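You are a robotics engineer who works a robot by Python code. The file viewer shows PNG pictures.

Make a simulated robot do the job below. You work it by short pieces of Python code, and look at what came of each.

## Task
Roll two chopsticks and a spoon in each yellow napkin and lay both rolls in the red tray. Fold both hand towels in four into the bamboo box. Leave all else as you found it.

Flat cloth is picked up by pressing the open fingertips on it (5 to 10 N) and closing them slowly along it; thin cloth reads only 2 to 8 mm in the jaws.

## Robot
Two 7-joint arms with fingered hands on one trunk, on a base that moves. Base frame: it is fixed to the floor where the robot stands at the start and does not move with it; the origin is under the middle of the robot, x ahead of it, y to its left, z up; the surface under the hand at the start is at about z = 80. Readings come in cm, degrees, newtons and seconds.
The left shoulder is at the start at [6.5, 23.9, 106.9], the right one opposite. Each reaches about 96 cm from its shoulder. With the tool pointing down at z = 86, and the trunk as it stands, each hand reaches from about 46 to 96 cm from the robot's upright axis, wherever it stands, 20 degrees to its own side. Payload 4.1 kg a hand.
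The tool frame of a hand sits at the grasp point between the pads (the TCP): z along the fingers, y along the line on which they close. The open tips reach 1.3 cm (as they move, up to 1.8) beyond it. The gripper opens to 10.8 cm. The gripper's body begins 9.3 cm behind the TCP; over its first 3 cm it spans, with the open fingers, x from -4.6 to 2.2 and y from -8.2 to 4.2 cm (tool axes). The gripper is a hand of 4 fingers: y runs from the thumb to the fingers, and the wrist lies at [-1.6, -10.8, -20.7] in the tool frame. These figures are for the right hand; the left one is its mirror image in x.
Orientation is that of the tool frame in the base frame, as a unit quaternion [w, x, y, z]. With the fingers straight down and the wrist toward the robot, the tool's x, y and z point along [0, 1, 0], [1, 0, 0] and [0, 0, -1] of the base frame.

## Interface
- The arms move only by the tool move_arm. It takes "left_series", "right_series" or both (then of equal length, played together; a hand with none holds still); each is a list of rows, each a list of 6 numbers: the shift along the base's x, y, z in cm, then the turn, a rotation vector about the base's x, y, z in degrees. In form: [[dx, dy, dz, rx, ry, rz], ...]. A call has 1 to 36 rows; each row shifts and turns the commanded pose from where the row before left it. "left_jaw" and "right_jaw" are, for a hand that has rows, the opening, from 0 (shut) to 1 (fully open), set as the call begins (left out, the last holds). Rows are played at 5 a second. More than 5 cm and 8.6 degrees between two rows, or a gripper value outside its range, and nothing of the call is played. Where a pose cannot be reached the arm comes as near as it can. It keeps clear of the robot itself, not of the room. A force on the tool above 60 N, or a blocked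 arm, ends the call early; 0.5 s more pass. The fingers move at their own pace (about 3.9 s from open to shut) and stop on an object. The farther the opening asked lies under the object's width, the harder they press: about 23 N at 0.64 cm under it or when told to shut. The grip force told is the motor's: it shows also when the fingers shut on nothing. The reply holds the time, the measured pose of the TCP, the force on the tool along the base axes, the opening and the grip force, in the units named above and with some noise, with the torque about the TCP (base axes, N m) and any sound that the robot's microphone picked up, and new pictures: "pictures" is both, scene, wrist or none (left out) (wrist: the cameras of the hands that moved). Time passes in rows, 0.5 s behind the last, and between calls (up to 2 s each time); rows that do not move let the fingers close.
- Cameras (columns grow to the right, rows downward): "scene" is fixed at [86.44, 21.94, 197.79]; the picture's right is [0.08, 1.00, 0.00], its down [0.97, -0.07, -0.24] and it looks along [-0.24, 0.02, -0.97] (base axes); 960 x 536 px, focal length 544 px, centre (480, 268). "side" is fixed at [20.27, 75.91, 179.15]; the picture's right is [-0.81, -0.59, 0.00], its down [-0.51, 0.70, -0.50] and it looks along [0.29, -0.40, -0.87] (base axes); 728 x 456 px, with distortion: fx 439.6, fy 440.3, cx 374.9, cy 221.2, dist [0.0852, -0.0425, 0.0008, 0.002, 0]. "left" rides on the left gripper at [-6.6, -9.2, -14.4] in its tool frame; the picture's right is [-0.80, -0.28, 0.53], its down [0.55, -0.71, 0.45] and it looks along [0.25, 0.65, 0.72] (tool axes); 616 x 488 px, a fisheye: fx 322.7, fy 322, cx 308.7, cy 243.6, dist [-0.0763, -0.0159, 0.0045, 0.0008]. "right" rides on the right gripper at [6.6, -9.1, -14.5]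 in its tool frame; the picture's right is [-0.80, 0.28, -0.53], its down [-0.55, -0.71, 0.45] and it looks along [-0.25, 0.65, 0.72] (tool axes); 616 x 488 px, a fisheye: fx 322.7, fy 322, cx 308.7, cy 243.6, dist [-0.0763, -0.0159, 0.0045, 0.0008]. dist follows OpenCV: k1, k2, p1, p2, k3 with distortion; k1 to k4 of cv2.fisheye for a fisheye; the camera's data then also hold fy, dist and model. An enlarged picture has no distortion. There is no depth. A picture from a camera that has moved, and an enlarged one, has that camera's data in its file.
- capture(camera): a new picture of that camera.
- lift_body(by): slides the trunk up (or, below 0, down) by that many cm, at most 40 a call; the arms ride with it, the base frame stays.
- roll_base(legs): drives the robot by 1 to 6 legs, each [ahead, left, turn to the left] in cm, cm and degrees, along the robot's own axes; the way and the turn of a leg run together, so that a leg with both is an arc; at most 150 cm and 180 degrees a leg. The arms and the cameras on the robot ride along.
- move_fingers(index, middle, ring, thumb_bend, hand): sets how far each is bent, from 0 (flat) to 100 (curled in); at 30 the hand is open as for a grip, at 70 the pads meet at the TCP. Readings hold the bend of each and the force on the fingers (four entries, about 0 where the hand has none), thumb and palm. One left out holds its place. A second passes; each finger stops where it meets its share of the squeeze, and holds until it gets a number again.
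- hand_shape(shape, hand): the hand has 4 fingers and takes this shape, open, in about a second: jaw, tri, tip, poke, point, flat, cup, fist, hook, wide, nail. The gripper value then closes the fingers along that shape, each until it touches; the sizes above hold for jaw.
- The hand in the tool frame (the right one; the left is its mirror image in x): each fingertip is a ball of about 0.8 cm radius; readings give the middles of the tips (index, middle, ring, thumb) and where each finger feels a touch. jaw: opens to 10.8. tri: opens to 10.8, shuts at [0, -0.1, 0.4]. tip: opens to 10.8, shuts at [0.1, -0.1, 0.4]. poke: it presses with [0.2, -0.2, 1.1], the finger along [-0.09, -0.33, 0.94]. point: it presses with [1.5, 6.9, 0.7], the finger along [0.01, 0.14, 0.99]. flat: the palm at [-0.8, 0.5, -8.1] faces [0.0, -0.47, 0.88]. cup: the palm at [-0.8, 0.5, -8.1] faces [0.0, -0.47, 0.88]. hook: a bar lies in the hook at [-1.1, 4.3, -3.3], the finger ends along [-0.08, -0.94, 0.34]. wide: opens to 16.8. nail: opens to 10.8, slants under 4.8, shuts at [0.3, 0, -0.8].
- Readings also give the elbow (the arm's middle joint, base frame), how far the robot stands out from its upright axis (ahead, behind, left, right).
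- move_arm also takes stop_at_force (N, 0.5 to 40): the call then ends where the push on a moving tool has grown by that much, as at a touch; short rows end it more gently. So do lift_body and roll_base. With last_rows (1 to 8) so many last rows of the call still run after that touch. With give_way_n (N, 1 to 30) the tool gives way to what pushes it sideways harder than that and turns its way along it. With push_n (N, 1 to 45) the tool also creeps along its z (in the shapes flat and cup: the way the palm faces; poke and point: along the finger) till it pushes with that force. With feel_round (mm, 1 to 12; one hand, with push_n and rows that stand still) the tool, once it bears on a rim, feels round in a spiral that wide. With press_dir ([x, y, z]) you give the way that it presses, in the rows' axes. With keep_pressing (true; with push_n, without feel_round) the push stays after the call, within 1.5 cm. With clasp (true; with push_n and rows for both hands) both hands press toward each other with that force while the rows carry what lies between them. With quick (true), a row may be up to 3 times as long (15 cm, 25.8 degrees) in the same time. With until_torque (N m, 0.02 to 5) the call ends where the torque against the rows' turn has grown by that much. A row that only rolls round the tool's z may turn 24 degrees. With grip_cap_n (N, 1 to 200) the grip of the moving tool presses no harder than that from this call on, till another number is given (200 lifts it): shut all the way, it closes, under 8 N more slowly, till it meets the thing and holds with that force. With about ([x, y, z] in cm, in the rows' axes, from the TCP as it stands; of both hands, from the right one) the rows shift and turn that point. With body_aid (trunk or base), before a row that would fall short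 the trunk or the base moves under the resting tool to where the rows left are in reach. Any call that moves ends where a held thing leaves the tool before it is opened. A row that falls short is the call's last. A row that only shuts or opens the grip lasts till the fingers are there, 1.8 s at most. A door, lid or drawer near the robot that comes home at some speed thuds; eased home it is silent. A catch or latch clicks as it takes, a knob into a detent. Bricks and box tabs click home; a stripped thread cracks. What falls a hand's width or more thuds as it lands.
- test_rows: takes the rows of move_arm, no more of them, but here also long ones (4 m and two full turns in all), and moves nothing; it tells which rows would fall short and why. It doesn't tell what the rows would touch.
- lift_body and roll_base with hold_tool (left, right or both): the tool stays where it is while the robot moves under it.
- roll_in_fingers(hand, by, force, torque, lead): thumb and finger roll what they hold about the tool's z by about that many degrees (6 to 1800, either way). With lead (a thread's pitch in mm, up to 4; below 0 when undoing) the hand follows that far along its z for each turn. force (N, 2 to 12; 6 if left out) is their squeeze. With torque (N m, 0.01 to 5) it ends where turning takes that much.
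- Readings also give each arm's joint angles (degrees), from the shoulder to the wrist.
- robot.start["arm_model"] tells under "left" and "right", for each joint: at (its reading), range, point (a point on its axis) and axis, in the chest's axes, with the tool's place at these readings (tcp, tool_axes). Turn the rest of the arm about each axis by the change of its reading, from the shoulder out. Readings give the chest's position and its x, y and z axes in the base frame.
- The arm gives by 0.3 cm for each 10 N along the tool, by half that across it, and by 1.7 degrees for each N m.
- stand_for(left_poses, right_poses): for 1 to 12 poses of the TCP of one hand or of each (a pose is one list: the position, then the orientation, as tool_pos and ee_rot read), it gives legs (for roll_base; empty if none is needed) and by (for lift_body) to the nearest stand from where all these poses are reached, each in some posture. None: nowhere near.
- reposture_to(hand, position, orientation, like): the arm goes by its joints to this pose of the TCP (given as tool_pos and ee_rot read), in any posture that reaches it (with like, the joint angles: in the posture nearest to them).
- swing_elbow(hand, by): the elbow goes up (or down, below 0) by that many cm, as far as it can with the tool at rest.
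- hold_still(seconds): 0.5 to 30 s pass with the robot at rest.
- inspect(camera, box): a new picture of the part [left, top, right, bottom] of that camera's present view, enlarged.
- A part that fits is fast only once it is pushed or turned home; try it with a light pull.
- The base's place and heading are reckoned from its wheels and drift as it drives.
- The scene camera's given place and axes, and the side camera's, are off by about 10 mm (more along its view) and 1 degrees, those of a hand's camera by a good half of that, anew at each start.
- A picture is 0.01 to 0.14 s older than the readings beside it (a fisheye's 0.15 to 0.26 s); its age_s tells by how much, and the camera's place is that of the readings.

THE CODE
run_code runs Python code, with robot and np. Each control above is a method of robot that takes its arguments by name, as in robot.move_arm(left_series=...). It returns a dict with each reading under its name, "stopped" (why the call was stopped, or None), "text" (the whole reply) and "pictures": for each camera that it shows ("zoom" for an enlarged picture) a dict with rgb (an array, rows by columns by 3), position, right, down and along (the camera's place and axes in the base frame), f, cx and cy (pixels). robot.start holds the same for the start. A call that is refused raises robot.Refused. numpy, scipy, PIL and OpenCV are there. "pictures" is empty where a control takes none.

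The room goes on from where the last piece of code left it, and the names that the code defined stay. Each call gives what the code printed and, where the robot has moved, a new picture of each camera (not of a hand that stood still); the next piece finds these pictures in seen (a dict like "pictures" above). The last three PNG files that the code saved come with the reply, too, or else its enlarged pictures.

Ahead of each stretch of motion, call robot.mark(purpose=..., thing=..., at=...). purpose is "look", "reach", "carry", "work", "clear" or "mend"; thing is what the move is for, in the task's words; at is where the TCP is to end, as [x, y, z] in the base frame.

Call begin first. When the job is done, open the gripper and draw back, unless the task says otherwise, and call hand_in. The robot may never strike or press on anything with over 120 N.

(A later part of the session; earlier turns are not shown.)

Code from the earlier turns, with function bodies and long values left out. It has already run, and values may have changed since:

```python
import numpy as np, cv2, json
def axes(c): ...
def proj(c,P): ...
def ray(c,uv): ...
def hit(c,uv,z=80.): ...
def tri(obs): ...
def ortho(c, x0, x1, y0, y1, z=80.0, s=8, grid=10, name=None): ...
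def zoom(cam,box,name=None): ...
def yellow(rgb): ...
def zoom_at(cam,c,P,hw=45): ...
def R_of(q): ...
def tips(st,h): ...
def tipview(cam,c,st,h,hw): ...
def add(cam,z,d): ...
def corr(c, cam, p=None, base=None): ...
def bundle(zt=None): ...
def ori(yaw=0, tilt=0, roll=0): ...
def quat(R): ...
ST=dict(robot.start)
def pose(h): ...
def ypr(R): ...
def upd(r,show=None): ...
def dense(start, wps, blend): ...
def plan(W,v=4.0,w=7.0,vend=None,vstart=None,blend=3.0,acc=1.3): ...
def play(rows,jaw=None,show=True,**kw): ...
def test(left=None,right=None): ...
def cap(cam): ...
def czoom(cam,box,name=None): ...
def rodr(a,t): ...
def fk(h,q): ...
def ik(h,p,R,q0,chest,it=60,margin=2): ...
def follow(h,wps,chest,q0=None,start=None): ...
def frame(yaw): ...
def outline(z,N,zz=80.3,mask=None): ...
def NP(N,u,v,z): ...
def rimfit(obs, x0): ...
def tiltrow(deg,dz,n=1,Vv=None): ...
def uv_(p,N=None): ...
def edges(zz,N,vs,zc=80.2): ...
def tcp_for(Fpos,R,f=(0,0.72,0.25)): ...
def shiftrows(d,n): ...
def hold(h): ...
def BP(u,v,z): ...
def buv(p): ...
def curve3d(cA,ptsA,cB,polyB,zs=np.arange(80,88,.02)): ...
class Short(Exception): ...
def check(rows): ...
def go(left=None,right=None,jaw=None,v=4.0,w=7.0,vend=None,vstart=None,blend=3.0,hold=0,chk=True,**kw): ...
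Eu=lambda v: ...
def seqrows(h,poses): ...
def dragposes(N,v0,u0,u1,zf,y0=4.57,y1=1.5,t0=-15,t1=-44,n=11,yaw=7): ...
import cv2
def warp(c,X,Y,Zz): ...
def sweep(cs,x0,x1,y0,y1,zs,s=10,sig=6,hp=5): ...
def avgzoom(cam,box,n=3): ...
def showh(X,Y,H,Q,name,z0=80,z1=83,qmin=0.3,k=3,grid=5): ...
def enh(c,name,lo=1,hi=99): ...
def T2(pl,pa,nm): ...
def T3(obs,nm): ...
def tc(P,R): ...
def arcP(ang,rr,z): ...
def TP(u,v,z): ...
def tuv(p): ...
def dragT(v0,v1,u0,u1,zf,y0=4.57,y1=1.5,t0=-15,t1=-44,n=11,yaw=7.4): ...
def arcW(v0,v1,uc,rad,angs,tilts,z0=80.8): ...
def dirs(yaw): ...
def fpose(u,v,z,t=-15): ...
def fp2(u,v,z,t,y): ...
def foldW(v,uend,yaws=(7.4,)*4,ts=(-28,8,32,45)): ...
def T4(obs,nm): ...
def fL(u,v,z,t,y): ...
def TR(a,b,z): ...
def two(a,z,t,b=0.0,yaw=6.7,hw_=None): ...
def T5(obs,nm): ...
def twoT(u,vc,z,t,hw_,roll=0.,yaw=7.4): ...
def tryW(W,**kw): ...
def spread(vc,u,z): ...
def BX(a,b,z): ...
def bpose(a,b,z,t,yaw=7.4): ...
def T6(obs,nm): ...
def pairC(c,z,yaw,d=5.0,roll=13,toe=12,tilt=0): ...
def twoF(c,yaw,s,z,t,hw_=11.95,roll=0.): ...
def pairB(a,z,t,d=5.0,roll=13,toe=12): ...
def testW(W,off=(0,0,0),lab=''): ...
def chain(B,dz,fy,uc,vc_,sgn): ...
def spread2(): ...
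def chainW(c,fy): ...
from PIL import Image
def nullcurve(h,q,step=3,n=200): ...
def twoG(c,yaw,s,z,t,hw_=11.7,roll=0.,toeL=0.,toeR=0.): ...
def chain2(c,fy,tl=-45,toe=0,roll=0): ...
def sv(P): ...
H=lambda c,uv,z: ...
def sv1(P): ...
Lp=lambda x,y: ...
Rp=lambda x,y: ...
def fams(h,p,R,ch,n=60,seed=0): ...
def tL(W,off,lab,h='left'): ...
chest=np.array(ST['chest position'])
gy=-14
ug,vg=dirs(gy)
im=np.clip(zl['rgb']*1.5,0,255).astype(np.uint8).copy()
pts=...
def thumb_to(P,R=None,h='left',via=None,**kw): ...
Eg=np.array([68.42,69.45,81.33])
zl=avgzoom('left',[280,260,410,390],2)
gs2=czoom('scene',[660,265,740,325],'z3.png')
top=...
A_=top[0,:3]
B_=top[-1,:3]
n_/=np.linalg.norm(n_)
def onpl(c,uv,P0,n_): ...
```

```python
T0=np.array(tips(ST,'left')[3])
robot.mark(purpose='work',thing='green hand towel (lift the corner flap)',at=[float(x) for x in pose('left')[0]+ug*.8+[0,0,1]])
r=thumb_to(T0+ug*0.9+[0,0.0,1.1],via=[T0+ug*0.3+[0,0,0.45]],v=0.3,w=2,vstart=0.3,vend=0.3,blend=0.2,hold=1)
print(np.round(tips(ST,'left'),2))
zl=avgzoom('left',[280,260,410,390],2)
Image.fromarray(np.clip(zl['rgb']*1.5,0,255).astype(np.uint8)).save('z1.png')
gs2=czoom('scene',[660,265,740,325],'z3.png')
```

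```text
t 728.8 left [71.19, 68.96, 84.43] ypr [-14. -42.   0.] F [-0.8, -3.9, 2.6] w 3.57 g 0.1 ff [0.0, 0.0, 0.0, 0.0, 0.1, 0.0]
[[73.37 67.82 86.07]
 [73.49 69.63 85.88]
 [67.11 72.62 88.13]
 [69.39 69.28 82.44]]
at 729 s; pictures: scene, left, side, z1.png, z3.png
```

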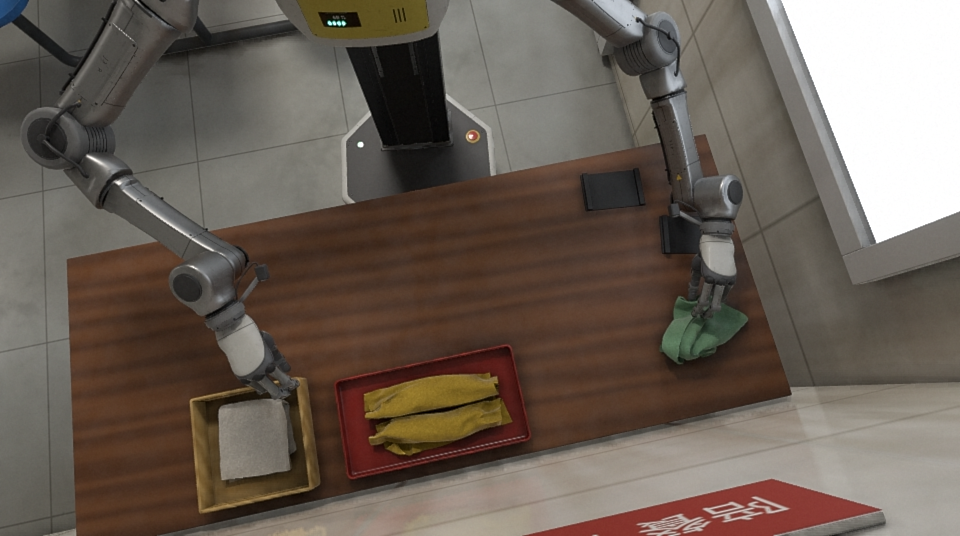

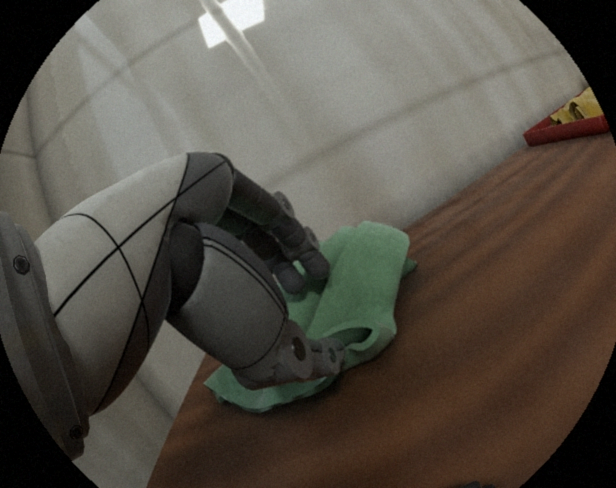

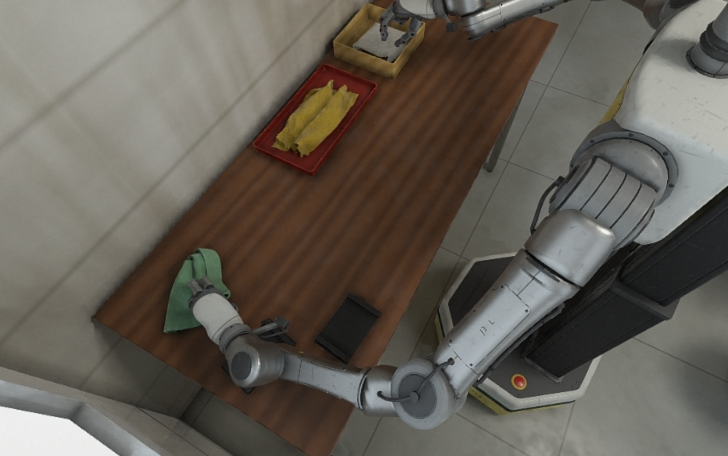

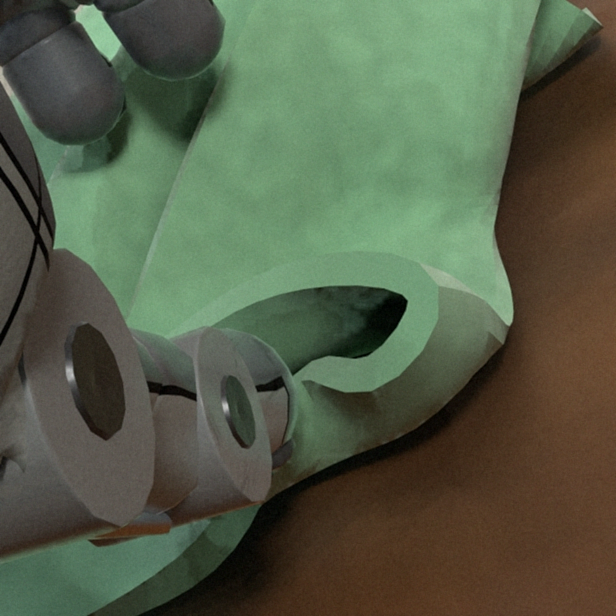

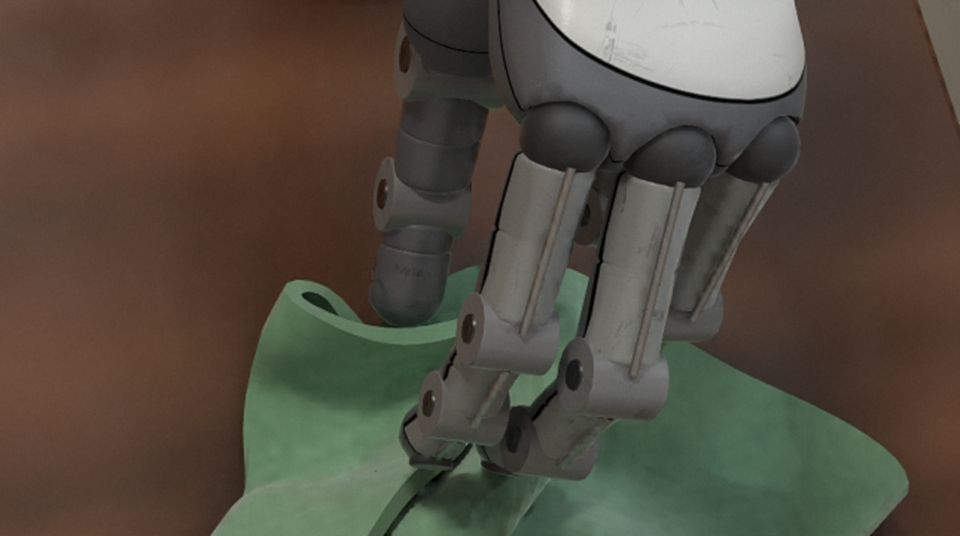

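```python
top=curve3d(gs2,[(285,290),(310,318),(340,335),(370,343),(400,345),(430,342),(455,337)],zl,[(100,370),(170,337),(230,290),(290,258),(350,251),(405,260),(438,290),(440,320)])
print(top.round(2))
low=curve3d(gs2,[(320,283),(340,296),(360,320)],zl,[(420,360),(380,390),(340,392),(310,380),(290,378)]); print(low.round(2))
low2=curve3d(gs2,[(320,292),(335,312)],zl,[(405,310),(370,355),(330,356),(300,374)]); print(low2.round(2))
print(np.round(tips(ST,'left'),2))
```

```text
[[68.83 66.11 82.58  0.16]
 [69.6  66.49 82.88  0.9 ]
 [70.09 67.07 83.06  0.44]
 [70.35 67.71 83.16  0.84]
 [70.45 68.42 83.14  0.66]
 [70.42 69.2  83.02  0.87]
 [70.35 69.82 83.02  0.68]]
[[68.63 67.23 81.94  0.31]
 [68.98 67.67 81.92  0.66]
 [69.6  68.06 81.9   0.46]]
[[68.9  67.05 82.3   0.38]
 [69.38 67.42 82.08  0.81]]
[[73.37 67.82 86.07]
 [73.49 69.63 85.88]
 [67.11 72.62 88.13]
 [69.39 69.28 82.44]]
at 729 s; pictures: none, as the robot has not moved
```

```python
T0=np.array(tips(ST,'left')[3])
robot.mark(purpose='mend',thing='green hand towel (free the lower layer from the thumb)',at=[float(x) for x in pose('left')[0]-ug*1.5])
r=thumb_to(T0-ug*1.7+[0,0.1,-0.2],R=ori(gy,-33,0),v=0.5,w=2.5,vstart=0.4,vend=0.3,hold=2)
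print(np.round(tips(ST,'left'),2))
def look3():
    global zl,gs2
    zl=avgzoom('left',[280,260,410,390],2)
    Image.fromarray(np.clip(zl['rgb']*1.5,0,255).astype(np.uint8)).save('z1.png')
    gs2=czoom('scene',[660,270,740,330],'z3.png')
look3()
```

```text
t 730.7 left [69.85, 69.35, 83.95] ypr [-13.9 -33.1  -0.1] F [-1.1, -1.1, 3.6] w 3.57 g 0.0 ff [0.0, 0.0, 0.0, 0.1, 0.0, 0.0]
[[72.25 68.16 85.21]
 [72.34 69.97 85.06]
 [66.37 72.87 88.34]
 [67.77 69.73 82.26]]
at 731 s; pictures: scene, left, side, z1.png, z3.png
```

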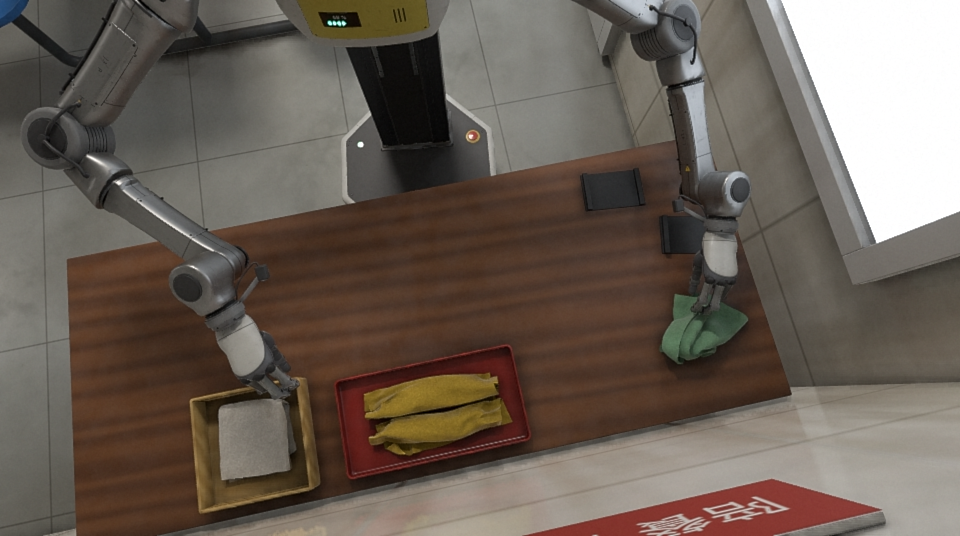

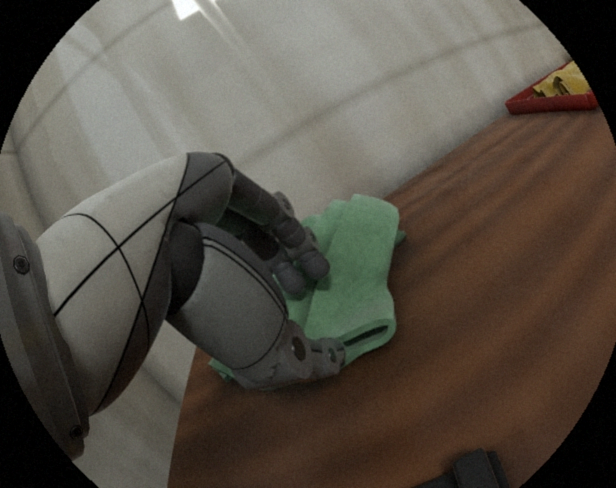

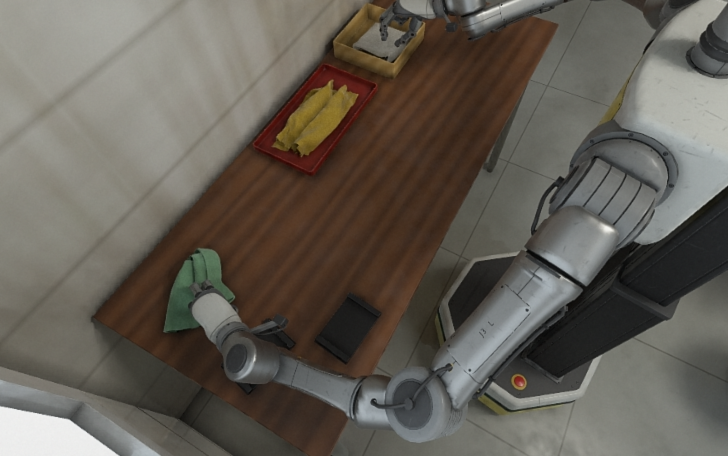

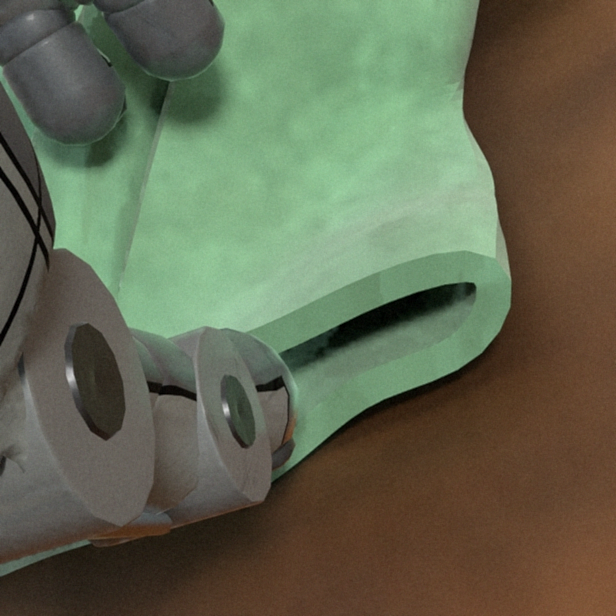

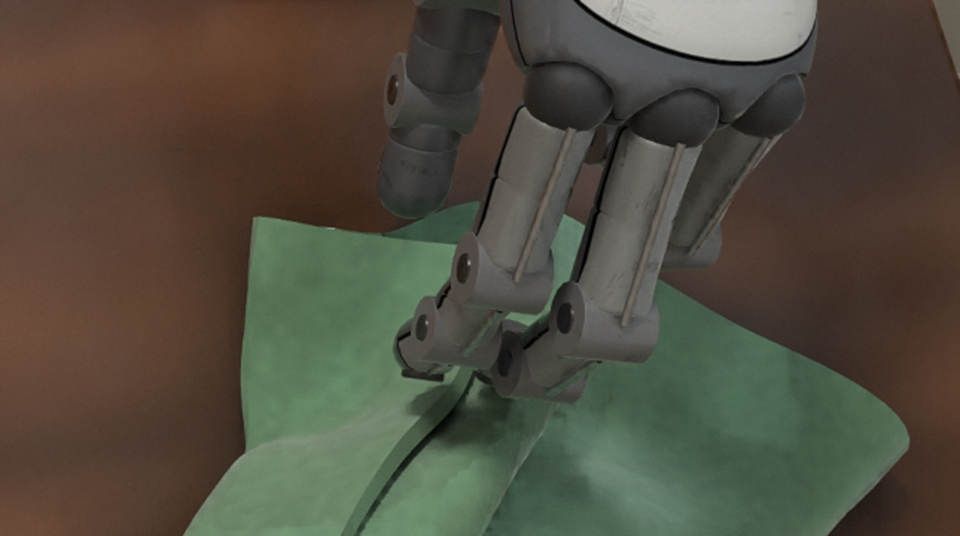

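```python
top=curve3d(gs2,[(256,217),(290,223),(330,229),(360,234),(385,237),(420,241)],zl,[(150,380),(245,332),(310,301),(380,271),(440,254),(480,251),(505,268),(511,300)])
print(top.round(2))
low=curve3d(gs2,[(385,236),(410,224),(440,211)],zl,[(490,345),(440,378),(370,408),(320,440),(280,475),(200,520)]); print(low.round(2))
A_=top[0,:3]; B_=top[4,:3]; n_=np.cross(B_-A_,[0,0,1]); n_/=np.linalg.norm(n_)
for nm,L in [('under',[(280,355),(330,330),(385,303),(440,287),(470,283)]),('low top',[(300,405),(360,375),(430,345),(465,322)]),('low bot',[(280,475),(320,440),(370,408),(440,378)])]:
    print(nm,[onpl(zl,p,A_,n_).round(2).tolist() for p in L])
gd2=czoom('side',[185,265,245,325],'z2.png')
cl=cap('left'); zb=czoom('left',[190,330,370,430],'z1.png')
```

```text
[[67.96 65.82 81.8   0.19]
 [68.23 66.48 82.16  0.68]
 [68.47 67.39 82.24  0.49]
 [68.64 68.1  82.22  0.91]
 [68.76 68.7  82.2   0.9 ]
 [68.92 69.54 82.16  0.91]]
[[68.46 69.44 80.38  0.61]
 [68.23 70.05 80.5   1.07]
 [67.99 70.76 80.68  1.05]]
under [[68.81, 68.89, 81.64], [68.6, 68.11, 81.73], [68.37, 67.29, 81.82], [68.17, 66.58, 81.75], [68.08, 66.24, 81.65]]
low top [[68.86, 69.07, 80.79], [68.6, 68.13, 80.91], [68.32, 67.11, 80.99], [68.17, 66.56, 81.13]]
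low bot [[69.1, 69.94, 79.8], [68.88, 69.14, 80.14], [68.64, 68.28, 80.36], [68.36, 67.25, 80.45]]
at 731 s; pictures: z2.png, z1.png
```

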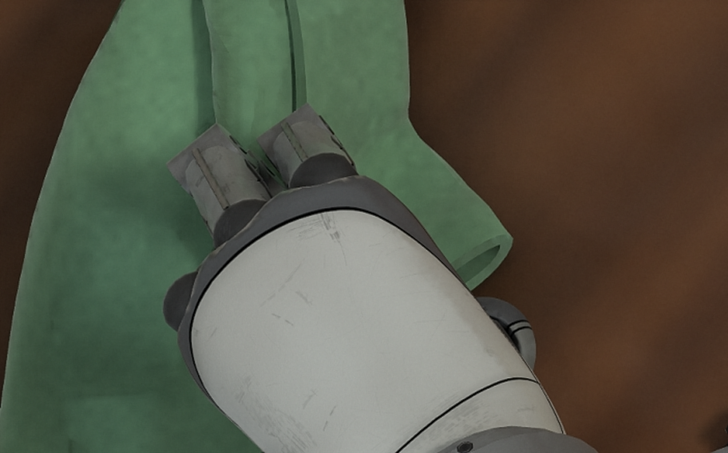

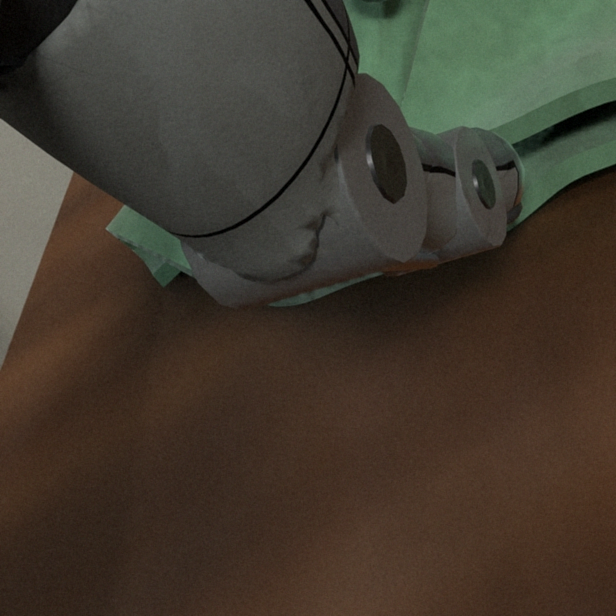

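```python
Tc=np.array([67.93,69.72,81.85])
robot.mark(purpose='work',thing='green hand towel (lift the corner flap)',at=[float(x) for x in pose('left')[0]+ug*1.5+[0,0,1]])
r=thumb_to(Tc+ug*1.45+[0,0,1.3],via=[Tc-ug*0.1,Tc+ug*0.3+[0,0,0.03],Tc+ug*0.8+[0,0,0.7]],v=0.25,w=2.5,vstart=0.25,vend=0.25,blend=0.1,hold=1)
print(np.round(tips(ST,'left'),2)); look3()
```

```text
t 733.3 left [71.4, 68.95, 84.83] ypr [-14. -33.  -0.] F [0.0, -2.7, 2.0] w 3.57 g 0.1 ff [0.0, 0.0, 0.0, 0.0, 0.1, 0.0]
[[73.8  67.76 86.08]
 [73.89 69.57 85.94]
 [67.93 72.46 89.24]
 [69.32 69.34 83.15]]
at 733 s; pictures: scene, left, side, z1.png, z3.png
```

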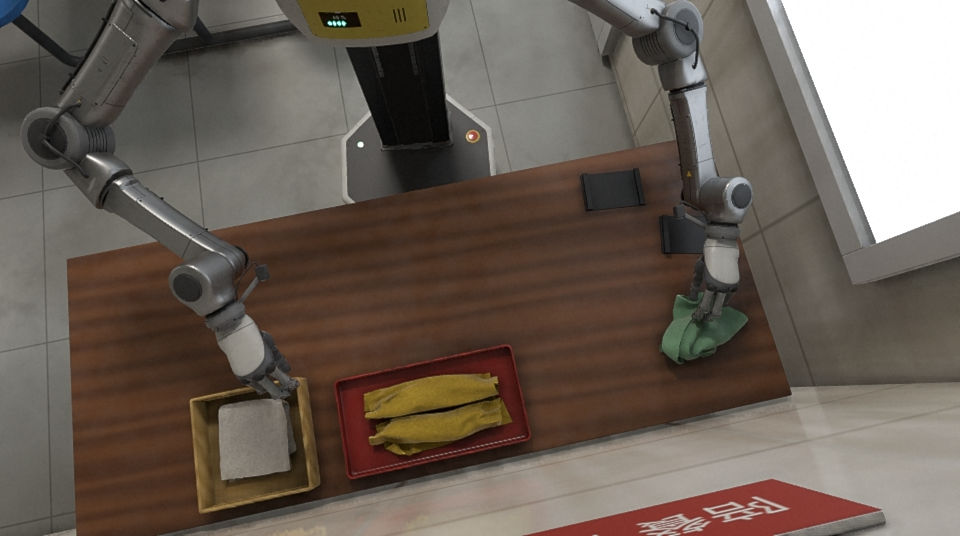

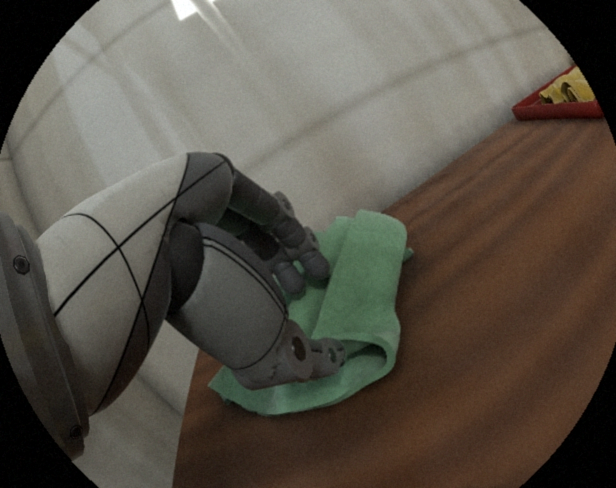

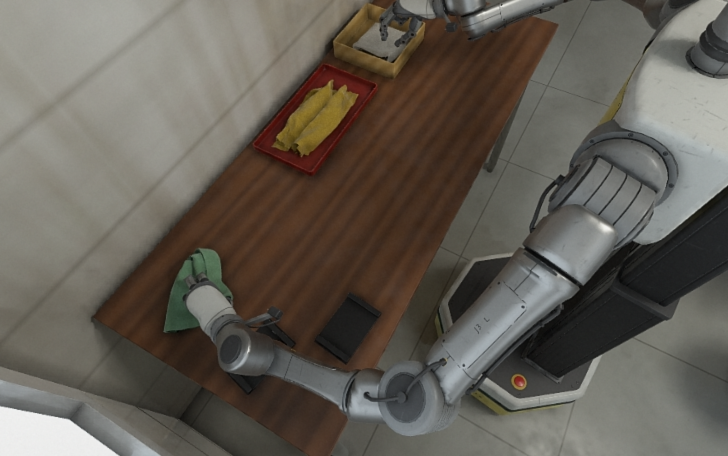

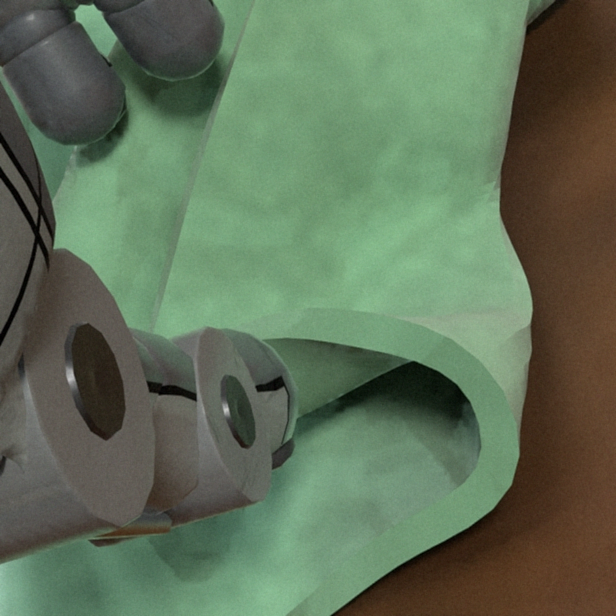

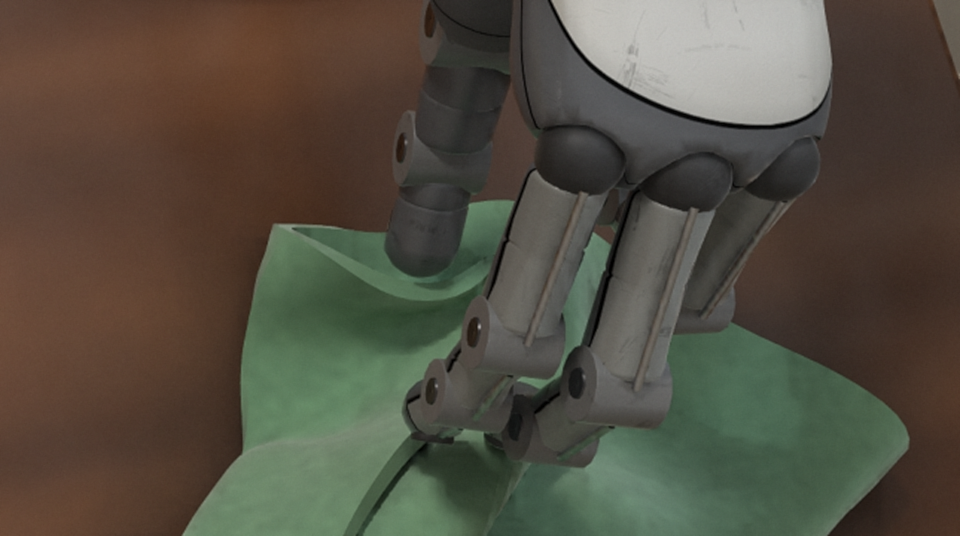

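```python
top=curve3d(gs2,[(330,258),(360,278),(390,294),(420,301),(450,299),(480,292)],zl,[(170,380),(250,322),(310,308),(380,316),(440,334),(490,372),(517,420)])
print(top.round(2))
T0=np.array(tips(ST,'left')[3])
r=thumb_to(T0+ug*1.0+[0,0.0,-0.85],via=[T0+ug*0.5+[0,0,-0.25]],v=0.25,w=2.5,vstart=0.25,vend=0.25,blend=0.1,hold=1)
print(np.round(tips(ST,'left'),2)); look3()
```

```text
[[69.29 66.96 83.04  0.99]
 [69.84 67.57 83.12  0.83]
 [70.28 68.22 83.12  0.79]
 [70.5  68.93 83.06  0.79]
 [70.5  69.68 83.    0.67]
 [70.41 70.34 83.2  35.98]]
t 735.0 left [72.36, 68.72, 83.97] ypr [-13.9 -33.1  -0.1] F [-0.5, -2.1, 2.8] w 3.57 g 0.1 ff [0.1, 0.0, 0.0, 0.1, 0.0, 0.0]
[[74.76 67.53 85.23]
 [74.85 69.34 85.08]
 [68.88 72.24 88.36]
 [70.28 69.1  82.28]]
at 735 s; pictures: scene, left, side, z1.png, z3.png
```

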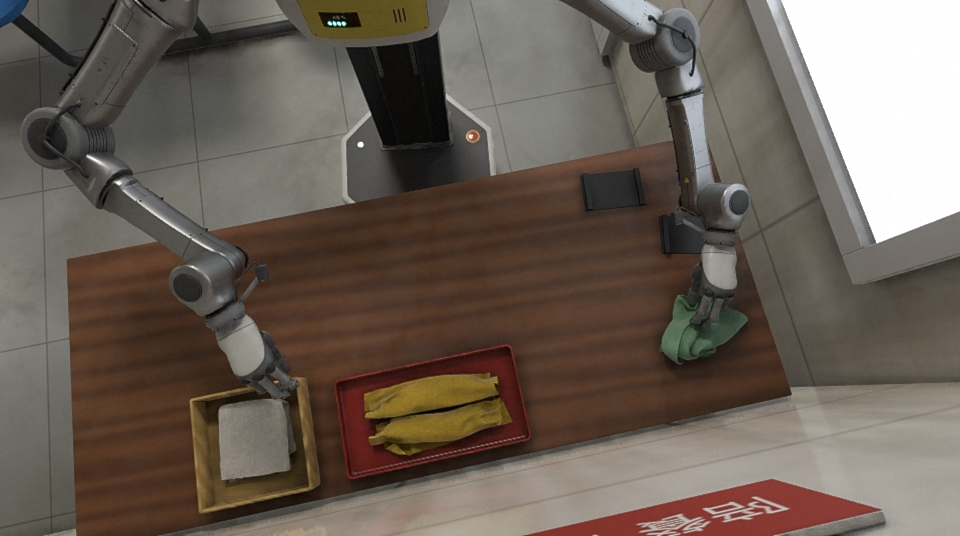

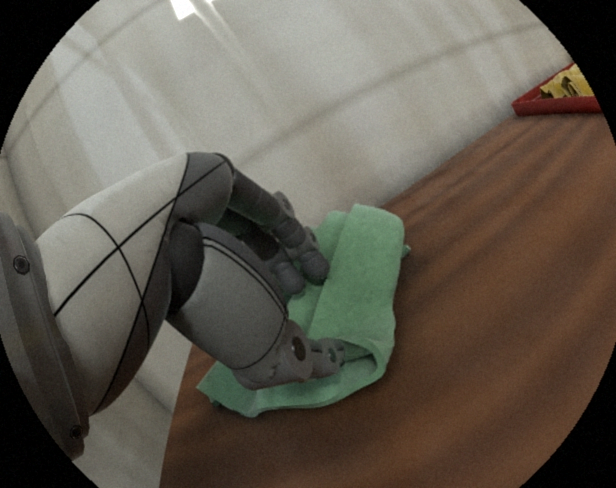

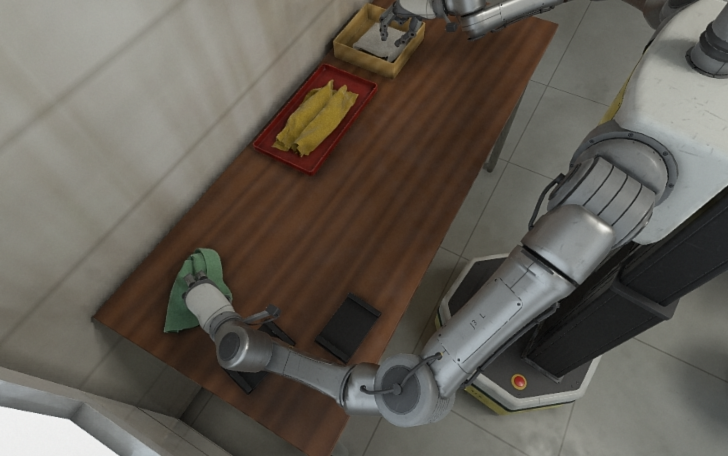

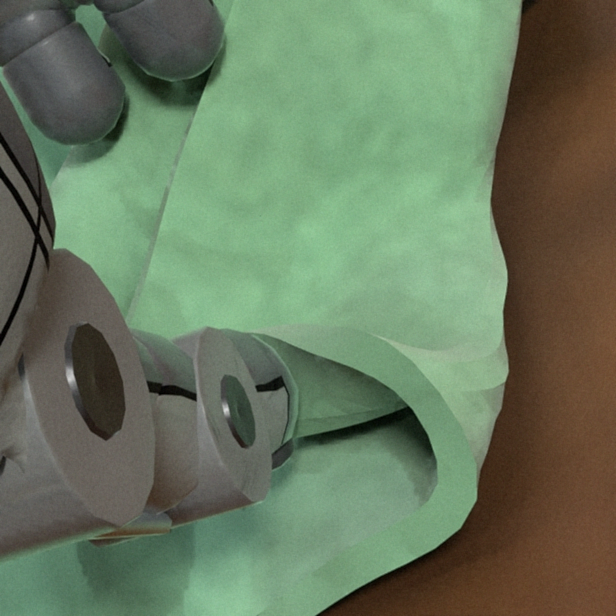

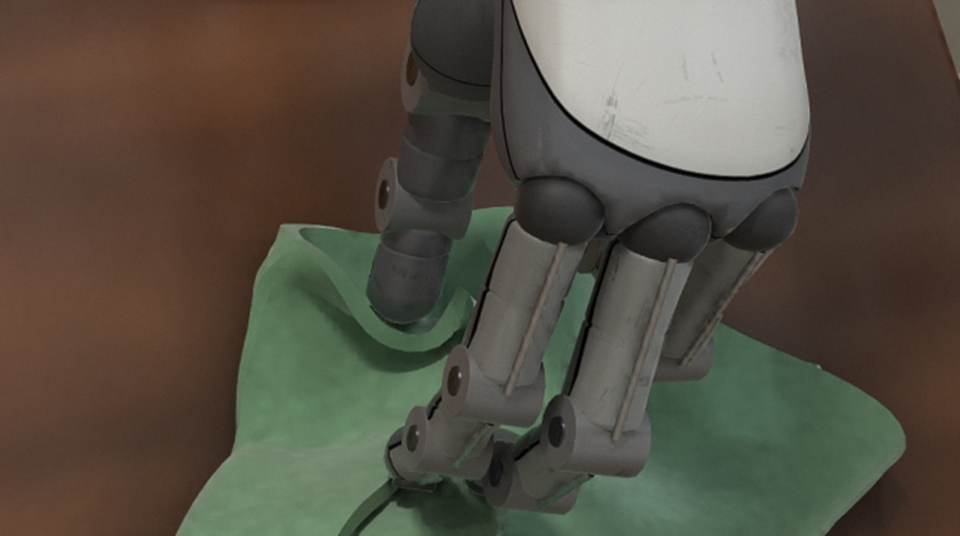

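```python
top=curve3d(gs2,[(300,252),(330,275),(350,308),(370,336),(400,350),(430,349),(455,335),(470,310)],zl,[(150,420),(200,360),(250,331),(300,324),(350,328),(400,345),(440,385),(470,440)])
print(top.round(2))
top=curve3d(gs2,[(330,252),(355,285),(375,315),(400,333),(430,332)],zl,[(200,350),(258,334),(310,352),(360,368),(410,402),(435,450)])
print(top.round(2))
bot=curve3d(gs2,[(365,305),(385,322),(405,325)],zl,[(250,450),(300,437),(360,425),(408,405)]); print(bot.round(2))
print(np.round(tips(ST,'left'),2))
print(proj(zl,np.array([[71.4,68.8,z] for z in (81,81.5,82,82.5,83,83.5)])).round(0))
gd2=czoom('side',[170,255,240,325],'z2.png')
```

```text
[[68.99 66.53 82.36  0.11]
 [69.64 67.04 82.66  0.71]
 [70.44 67.49 82.4   0.12]
 [71.12 67.95 82.16  0.36]
 [71.51 68.64 82.1   0.62]
 [71.53 69.39 82.02  0.54]
 [71.23 70.09 81.92  0.84]
 [70.71 70.37 82.38 31.87]]
[[69.08 67.16 82.6   0.49]
 [69.91 67.66 82.52  0.87]
 [70.65 68.07 82.38  0.7 ]
 [71.13 68.61 82.34  0.61]
 [71.19 69.26 82.52 17.94]]
[[70.23 68.33 81.22  0.39]
 [70.66 68.81 81.04  0.86]
 [70.78 69.27 81.08  6.83]]
[[74.76 67.53 85.23]
 [74.85 69.34 85.08]
 [68.88 72.24 88.36]
 [70.28 69.1  82.28]]
[[270. 408.]
 [251. 382.]
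 [231. 355.]
 [211. 328.]
 [191. 301.]
 [171. 273.]]
at 735 s; pictures: z2.png
```

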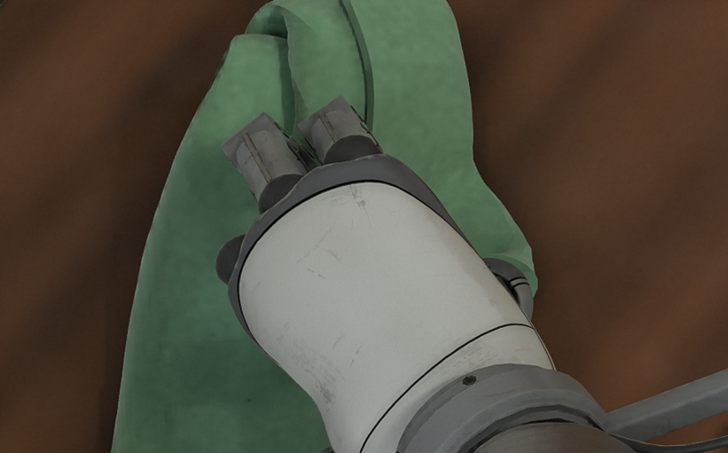

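```python
p,R=pose('left'); fTh=R.inv().apply(np.array(tips(ST,'left')[3])-p); print(fTh)
q=np.array(ST['left_joint angles']); print(q)
for t,z in [(-33,82.28),(-42,81.26),(-50,83.3),(-56,83.3),(-60,83.8)]:
    Rt=ori(gy,t,0); P=np.array([69.5,69.3,z])-Rt.apply(fTh)
    q1,e,el=ik('left',P,Rt,q,chest); pts=fk('left',q1)[2]+chest
    print(t,q1.round(0),round(e,2),'j4..7',pts[3:].round(1).tolist(),'cam',(P+Rt.apply([-6.6,-9.2,-14.4])).round(1))
sc=cap('scene'); zr_=czoom('scene',[650,150,770,270],'z1.png'); zr2=czoom('side',[200,300,340,420],'z2.png')
```

```text
[ 0.22 -2.68  0.26]
[  9.7  59.1 -26.5  60.4  -5.5  20.4  70.1]
-33 [  9.  59. -27.  60.  -5.  22.  70.] 0.01 j4..7 [[22.0, 62.4, 106.1], [29.9, 67.3, 100.2], [51.8, 74.1, 95.4], [56.9, 73.2, 93.5]] cam [55.4 65.  91.5]
-42 [  8.  51. -17.  55.  -3.  30.  60.] 0.0 j4..7 [[21.7, 59.7, 102.1], [29.2, 65.0, 96.1], [50.0, 74.5, 91.3], [55.4, 73.6, 90.2]] cam [54.1 65.3 88.4]
-50 [  6.  48. -11.  55.  -2.  35.  56.] 0.0 j4..7 [[21.0, 58.6, 100.7], [28.6, 64.0, 94.7], [48.9, 74.8, 90.4], [54.3, 73.9, 90.1]] cam [53.3 65.5 88.4]
-56 [ 7. 45. -8. 51.  0. 42. 52.] 0.0 j4..7 [[21.8, 57.1, 99.4], [28.9, 62.8, 93.1], [48.3, 75.0, 88.2], [53.7, 74.0, 88.4]] cam [52.8 65.6 86.9]
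-60 [ 8. 43. -6. 49.  1. 46. 50.] 0.0 j4..7 [[22.3, 56.4, 98.8], [29.2, 62.1, 92.4], [48.0, 75.0, 87.1], [53.4, 74.1, 87.8]] cam [52.6 65.7 86.3]
at 735 s; pictures: z1.png, z2.png
```

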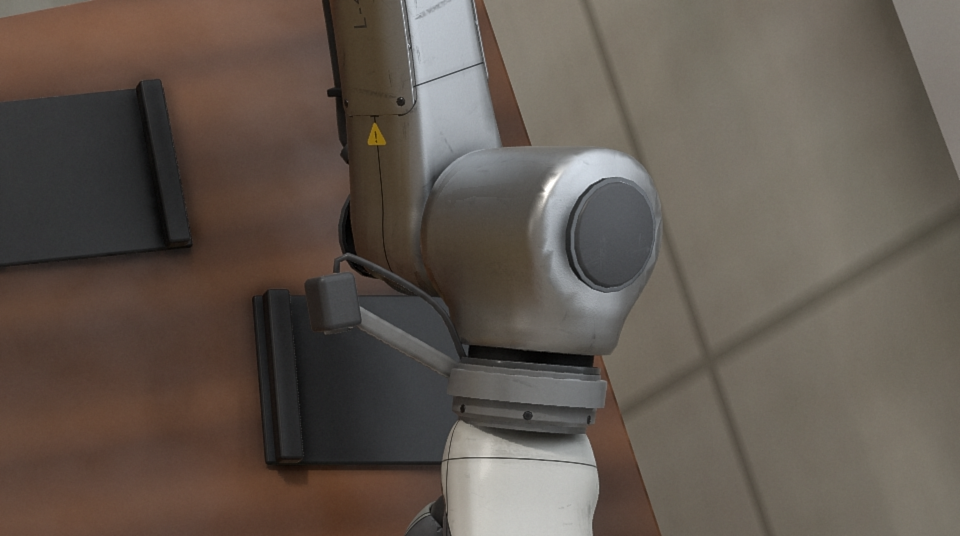

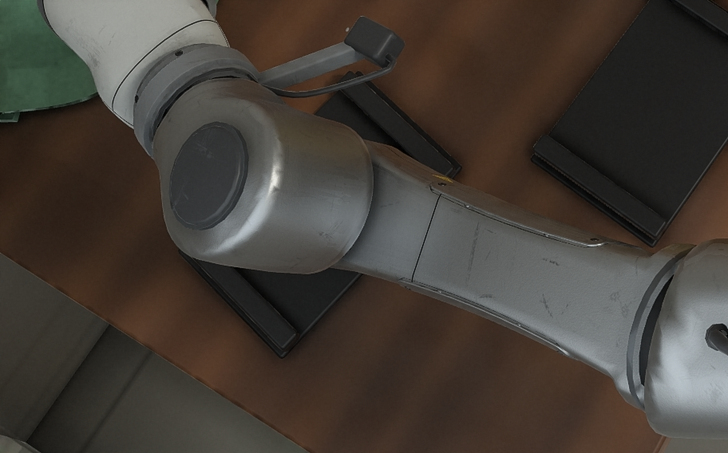

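```python
T3([(zr_,(377,135)),(zr2,(443,180))],'sticker'); Cc=T3([(zr_,(609,233)),(zr2,(209,175))],'top cap')
x,Rx,Pp,Aa=fk('left',q); print((Pp[5]+chest).round(1),Aa[5].round(2))
# bottom cap rim seen at (341,225) in the scene: closest approach to the joint-6 axis
d=ray(zr_,(341,225))[0]; o=zr_['position']
for z in np.arange(84,96,1.):
    X=o+d*(z-o[2])/d[2]; w=X-(Pp[5]+chest); t=w@Aa[5]; print(z,X.round(1),round(t,1),np.linalg.norm(w-t*Aa[5]).round(1))
print('cap along axis',(Cc-(Pp[5]+chest))@Aa[5])
```

```text
sticker [46.23 68.04 92.88] [0.05, 0.05]
top cap [53.67 74.88 98.48] [0.06, 0.06]
[52.4 73.6 95.9] [-0.37 -0.35 -0.86]
84.0 [47.4 69.3 84. ] 13.6 0.5
85.0 [47.7 68.9 85. ] 12.7 0.2
86.0 [48.1 68.5 86. ] 11.9 1.0
87.0 [48.4 68.1 87. ] 11.0 1.7
88.0 [48.8 67.6 88. ] 10.2 2.5
89.0 [49.1 67.2 89. ] 9.4 3.3
90.0 [49.5 66.8 90. ] 8.5 4.0
91.0 [49.8 66.4 91. ] 7.7 4.8
92.0 [50.1 66.  92. ] 6.8 5.6
93.0 [50.5 65.6 93. ] 6.0 6.3
94.0 [50.8 65.2 94. ] 5.2 7.1
95.0 [51.2 64.8 95. ] 4.3 7.8
cap along axis -3.170660691649677
at 735 s; pictures: none, as the robot has not moved
```

```python
T0=np.array(tips(ST,'left')[3]); gy2=-26; ug2,vg2=dirs(gy2)
Ws=[(T0-ug*1.2+[0,0,0.5],ori(gy,-33,0)),(T0-ug*2.8+[0,0,0.9],ori(gy-2,-28,0)),(np.array([67.5,70.0,85.0]),ori(gy2,4,0))]
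Wl=[(P-R.apply(fTh),R) for P,R in Ws]
robot.mark(purpose='mend',thing='green hand towel (take the corner from above instead)',at=[float(x) for x in Wl[-1][0]])
r=go(left=Wl,v=1.2,w=6,vstart=0.5,vend=0.6,blend=0.6,hold=1)
print(np.round(tips(ST,'left'),2),ST['left_joint angles'],ST['left_elbow']); 
zl=czoom('left',[250,250,430,430],'z1.png'); gs2=czoom('scene',[660,270,740,330],'z3.png'); gd2=czoom('side',[175,260,245,330],'z2.png')
```

```text
t 737.1 left [69.95, 68.96, 85.1] ypr [-26.    4.1  -0. ] F [1.8, 1.2, 0.7] w 3.57 g 0.0 ff [0.0, 0.0, 0.0, 0.0, 0.0, 0.1]
[[72.25 67.2  84.52]
 [72.7  68.95 84.61]
 [70.45 71.58 91.15]
 [67.47 70.03 85.03]] [46.1, 76.1, -83.5, 52.8, -30.8, 34.2, 114.0] [32.0, 65.0, 121.2]
at 737 s; pictures: scene, left, side, z1.png, z3.png, z2.png
```

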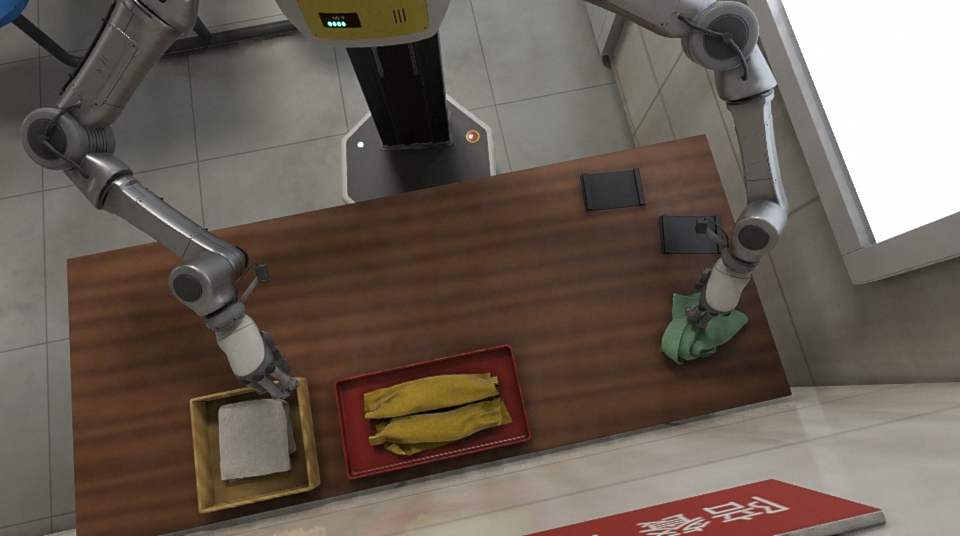

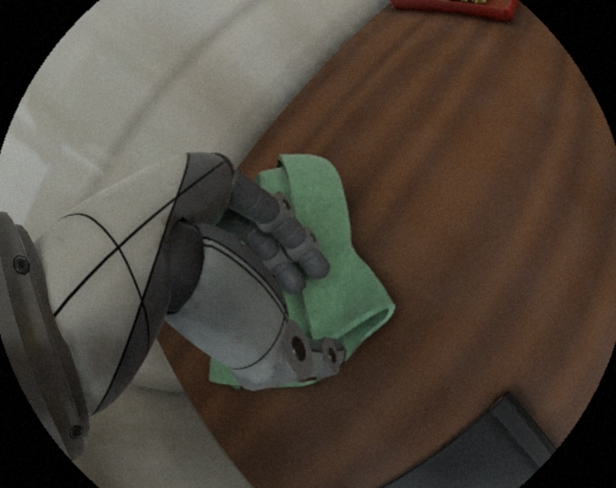

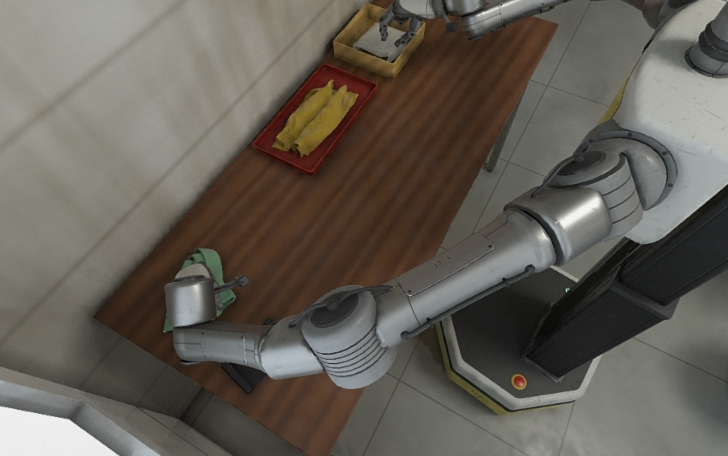

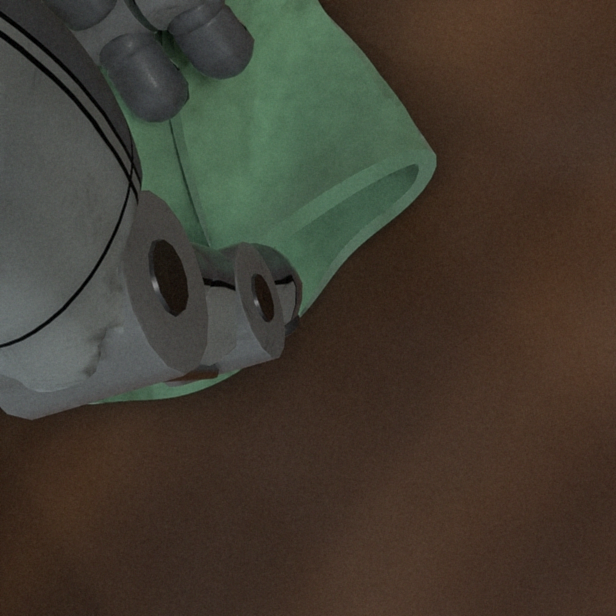

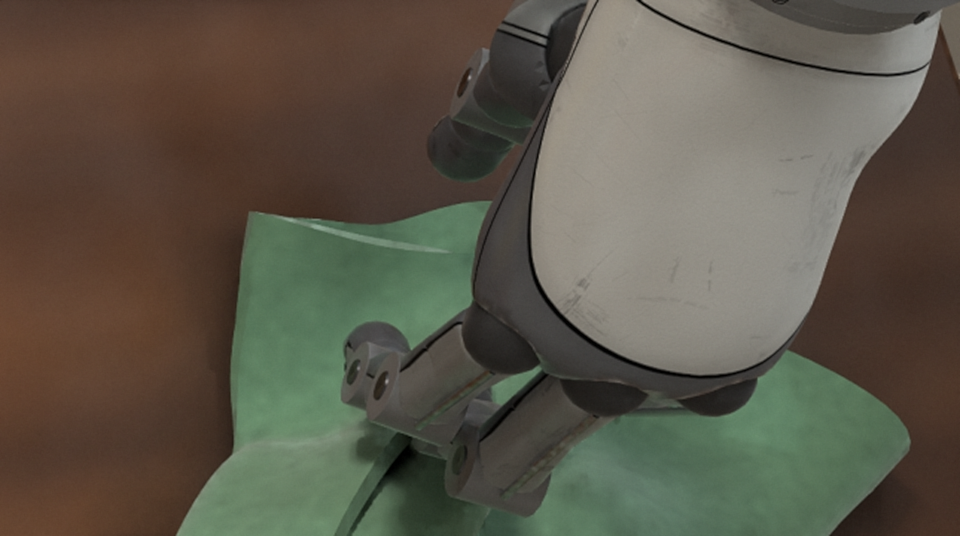

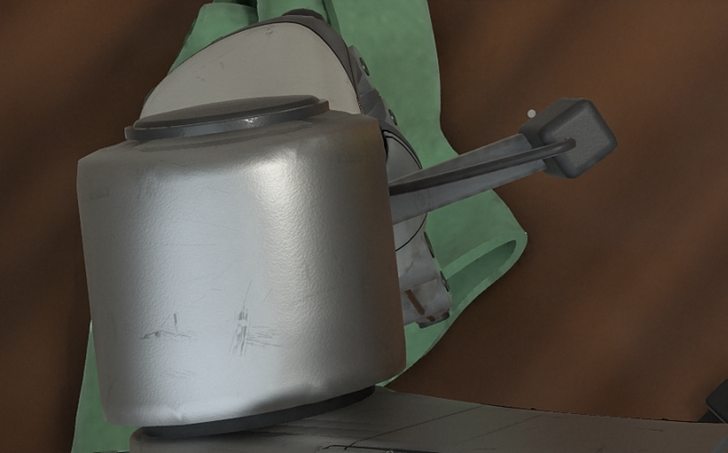

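```python
top=curve3d(gs2,[(250,212),(290,222),(330,233),(370,243),(410,249),(450,252)],zl,[(200,255),(255,240),(300,208),(350,177),(400,153),(430,150),(436,165)])
print(top.round(2))
low=curve3d(gs2,[(330,220),(380,224),(420,213),(460,202)],zl,[(436,170),(420,198),(370,236),(335,270),(300,320),(240,372),(180,397)]); print(low.round(2))
for uv in [(207,247),(190,190),(178,150),(170,120)]:
    print(uv,[H(zl,uv,z).round(1).tolist() for z in (82.2,82.6,83.0)])
print([H(gs2,p,83.).round(1).tolist() for p in [(400,440),(380,465),(345,520)]])
print([H(gs2,p,81.2).round(1).tolist() for p in [(240,280),(232,360),(235,440)]])
print(proj(gs2,np.array([[72.0,66.9,82],[72.6,68.6,82.4],[68.0,69.7,82]])).round(0),proj(zl,np.array([[72.0,66.9,82],[72.6,68.6,82.4]])).round(0))
```

```text
[[67.77 65.84 81.42  4.16]
 [68.25 66.38 82.44  0.14]
 [68.61 67.27 82.52  0.28]
 [68.92 68.21 82.46  0.58]
 [69.15 69.12 82.52  0.41]
 [69.33 69.98 82.74  0.11]]
[[68.03 67.96 80.88  0.12]
 [68.2  69.23 80.72  0.24]
 [68.04 70.18 80.9   0.69]
 [67.9  71.05 81.26  0.93]]
(207, 247) [[70.3, 70.9, 82.2], [70.1, 70.8, 82.6], [69.8, 70.7, 83.0]]
(190, 190) [[71.6, 70.4, 82.2], [71.4, 70.3, 82.6], [71.2, 70.2, 83.0]]
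(178, 150) [[72.7, 70.0, 82.2], [72.4, 69.9, 82.6], [72.2, 69.8, 83.0]]
(170, 120) [[73.5, 69.6, 82.2], [73.2, 69.5, 82.6], [72.9, 69.4, 83.0]]
[[73.8, 67.9, 83.0], [74.3, 67.3, 83.0], [75.6, 66.3, 83.0]]
[[69.4, 65.4, 81.2], [71.3, 64.9, 81.2], [73.2, 64.7, 81.2]]
[[330. 377.]
 [411. 393.]
 [417. 205.]] [[278.  78.]
 [212. 110.]]
at 737 s; pictures: none, as the robot has not moved
```

```python
gy2=-31; Rg2=ori(gy2,2,0); fT2=np.array([0.15,-2.3,0.27])
Pa=np.array([67.85,69.95,83.8])-Rg2.apply(fT2); Pb=np.array([67.95,69.9,82.0])-Rg2.apply(fT2)
robot.mark(purpose='reach',thing='green hand towel (free corner)',at=[float(x) for x in Pb])
r=go(left=[(Pa,Rg2)],jaw=0.28,v=0.5,w=2.5,vstart=0.5,vend=0.5,hold=1,show=False)
r=go(left=[(Pb,Rg2)],v=0.35,w=2.5,vstart=0.35,vend=0.3,hold=2,stop_at_force=6)
print(r['stopped'],np.round(tips(ST,'left'),2))
zl=czoom('left',[250,230,430,410],'z1.png'); gs2=czoom('scene',[660,270,740,330],'z3.png')
```

```text
t 740.2 left [70.01, 68.8, 82.18] ypr [-31.1   1.9  -0.1] F [2.0, 0.4, 1.6] w 3.13 g 0.0 ff [0.1, 0.0, 0.0, 0.1, 0.0, 0.0]
None [[71.76 67.09 81.73]
 [72.39 68.75 81.67]
 [70.55 71.48 88.2 ]
 [67.94 69.84 81.94]]
at 740 s; pictures: scene, left, side, z1.png, z3.png
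```

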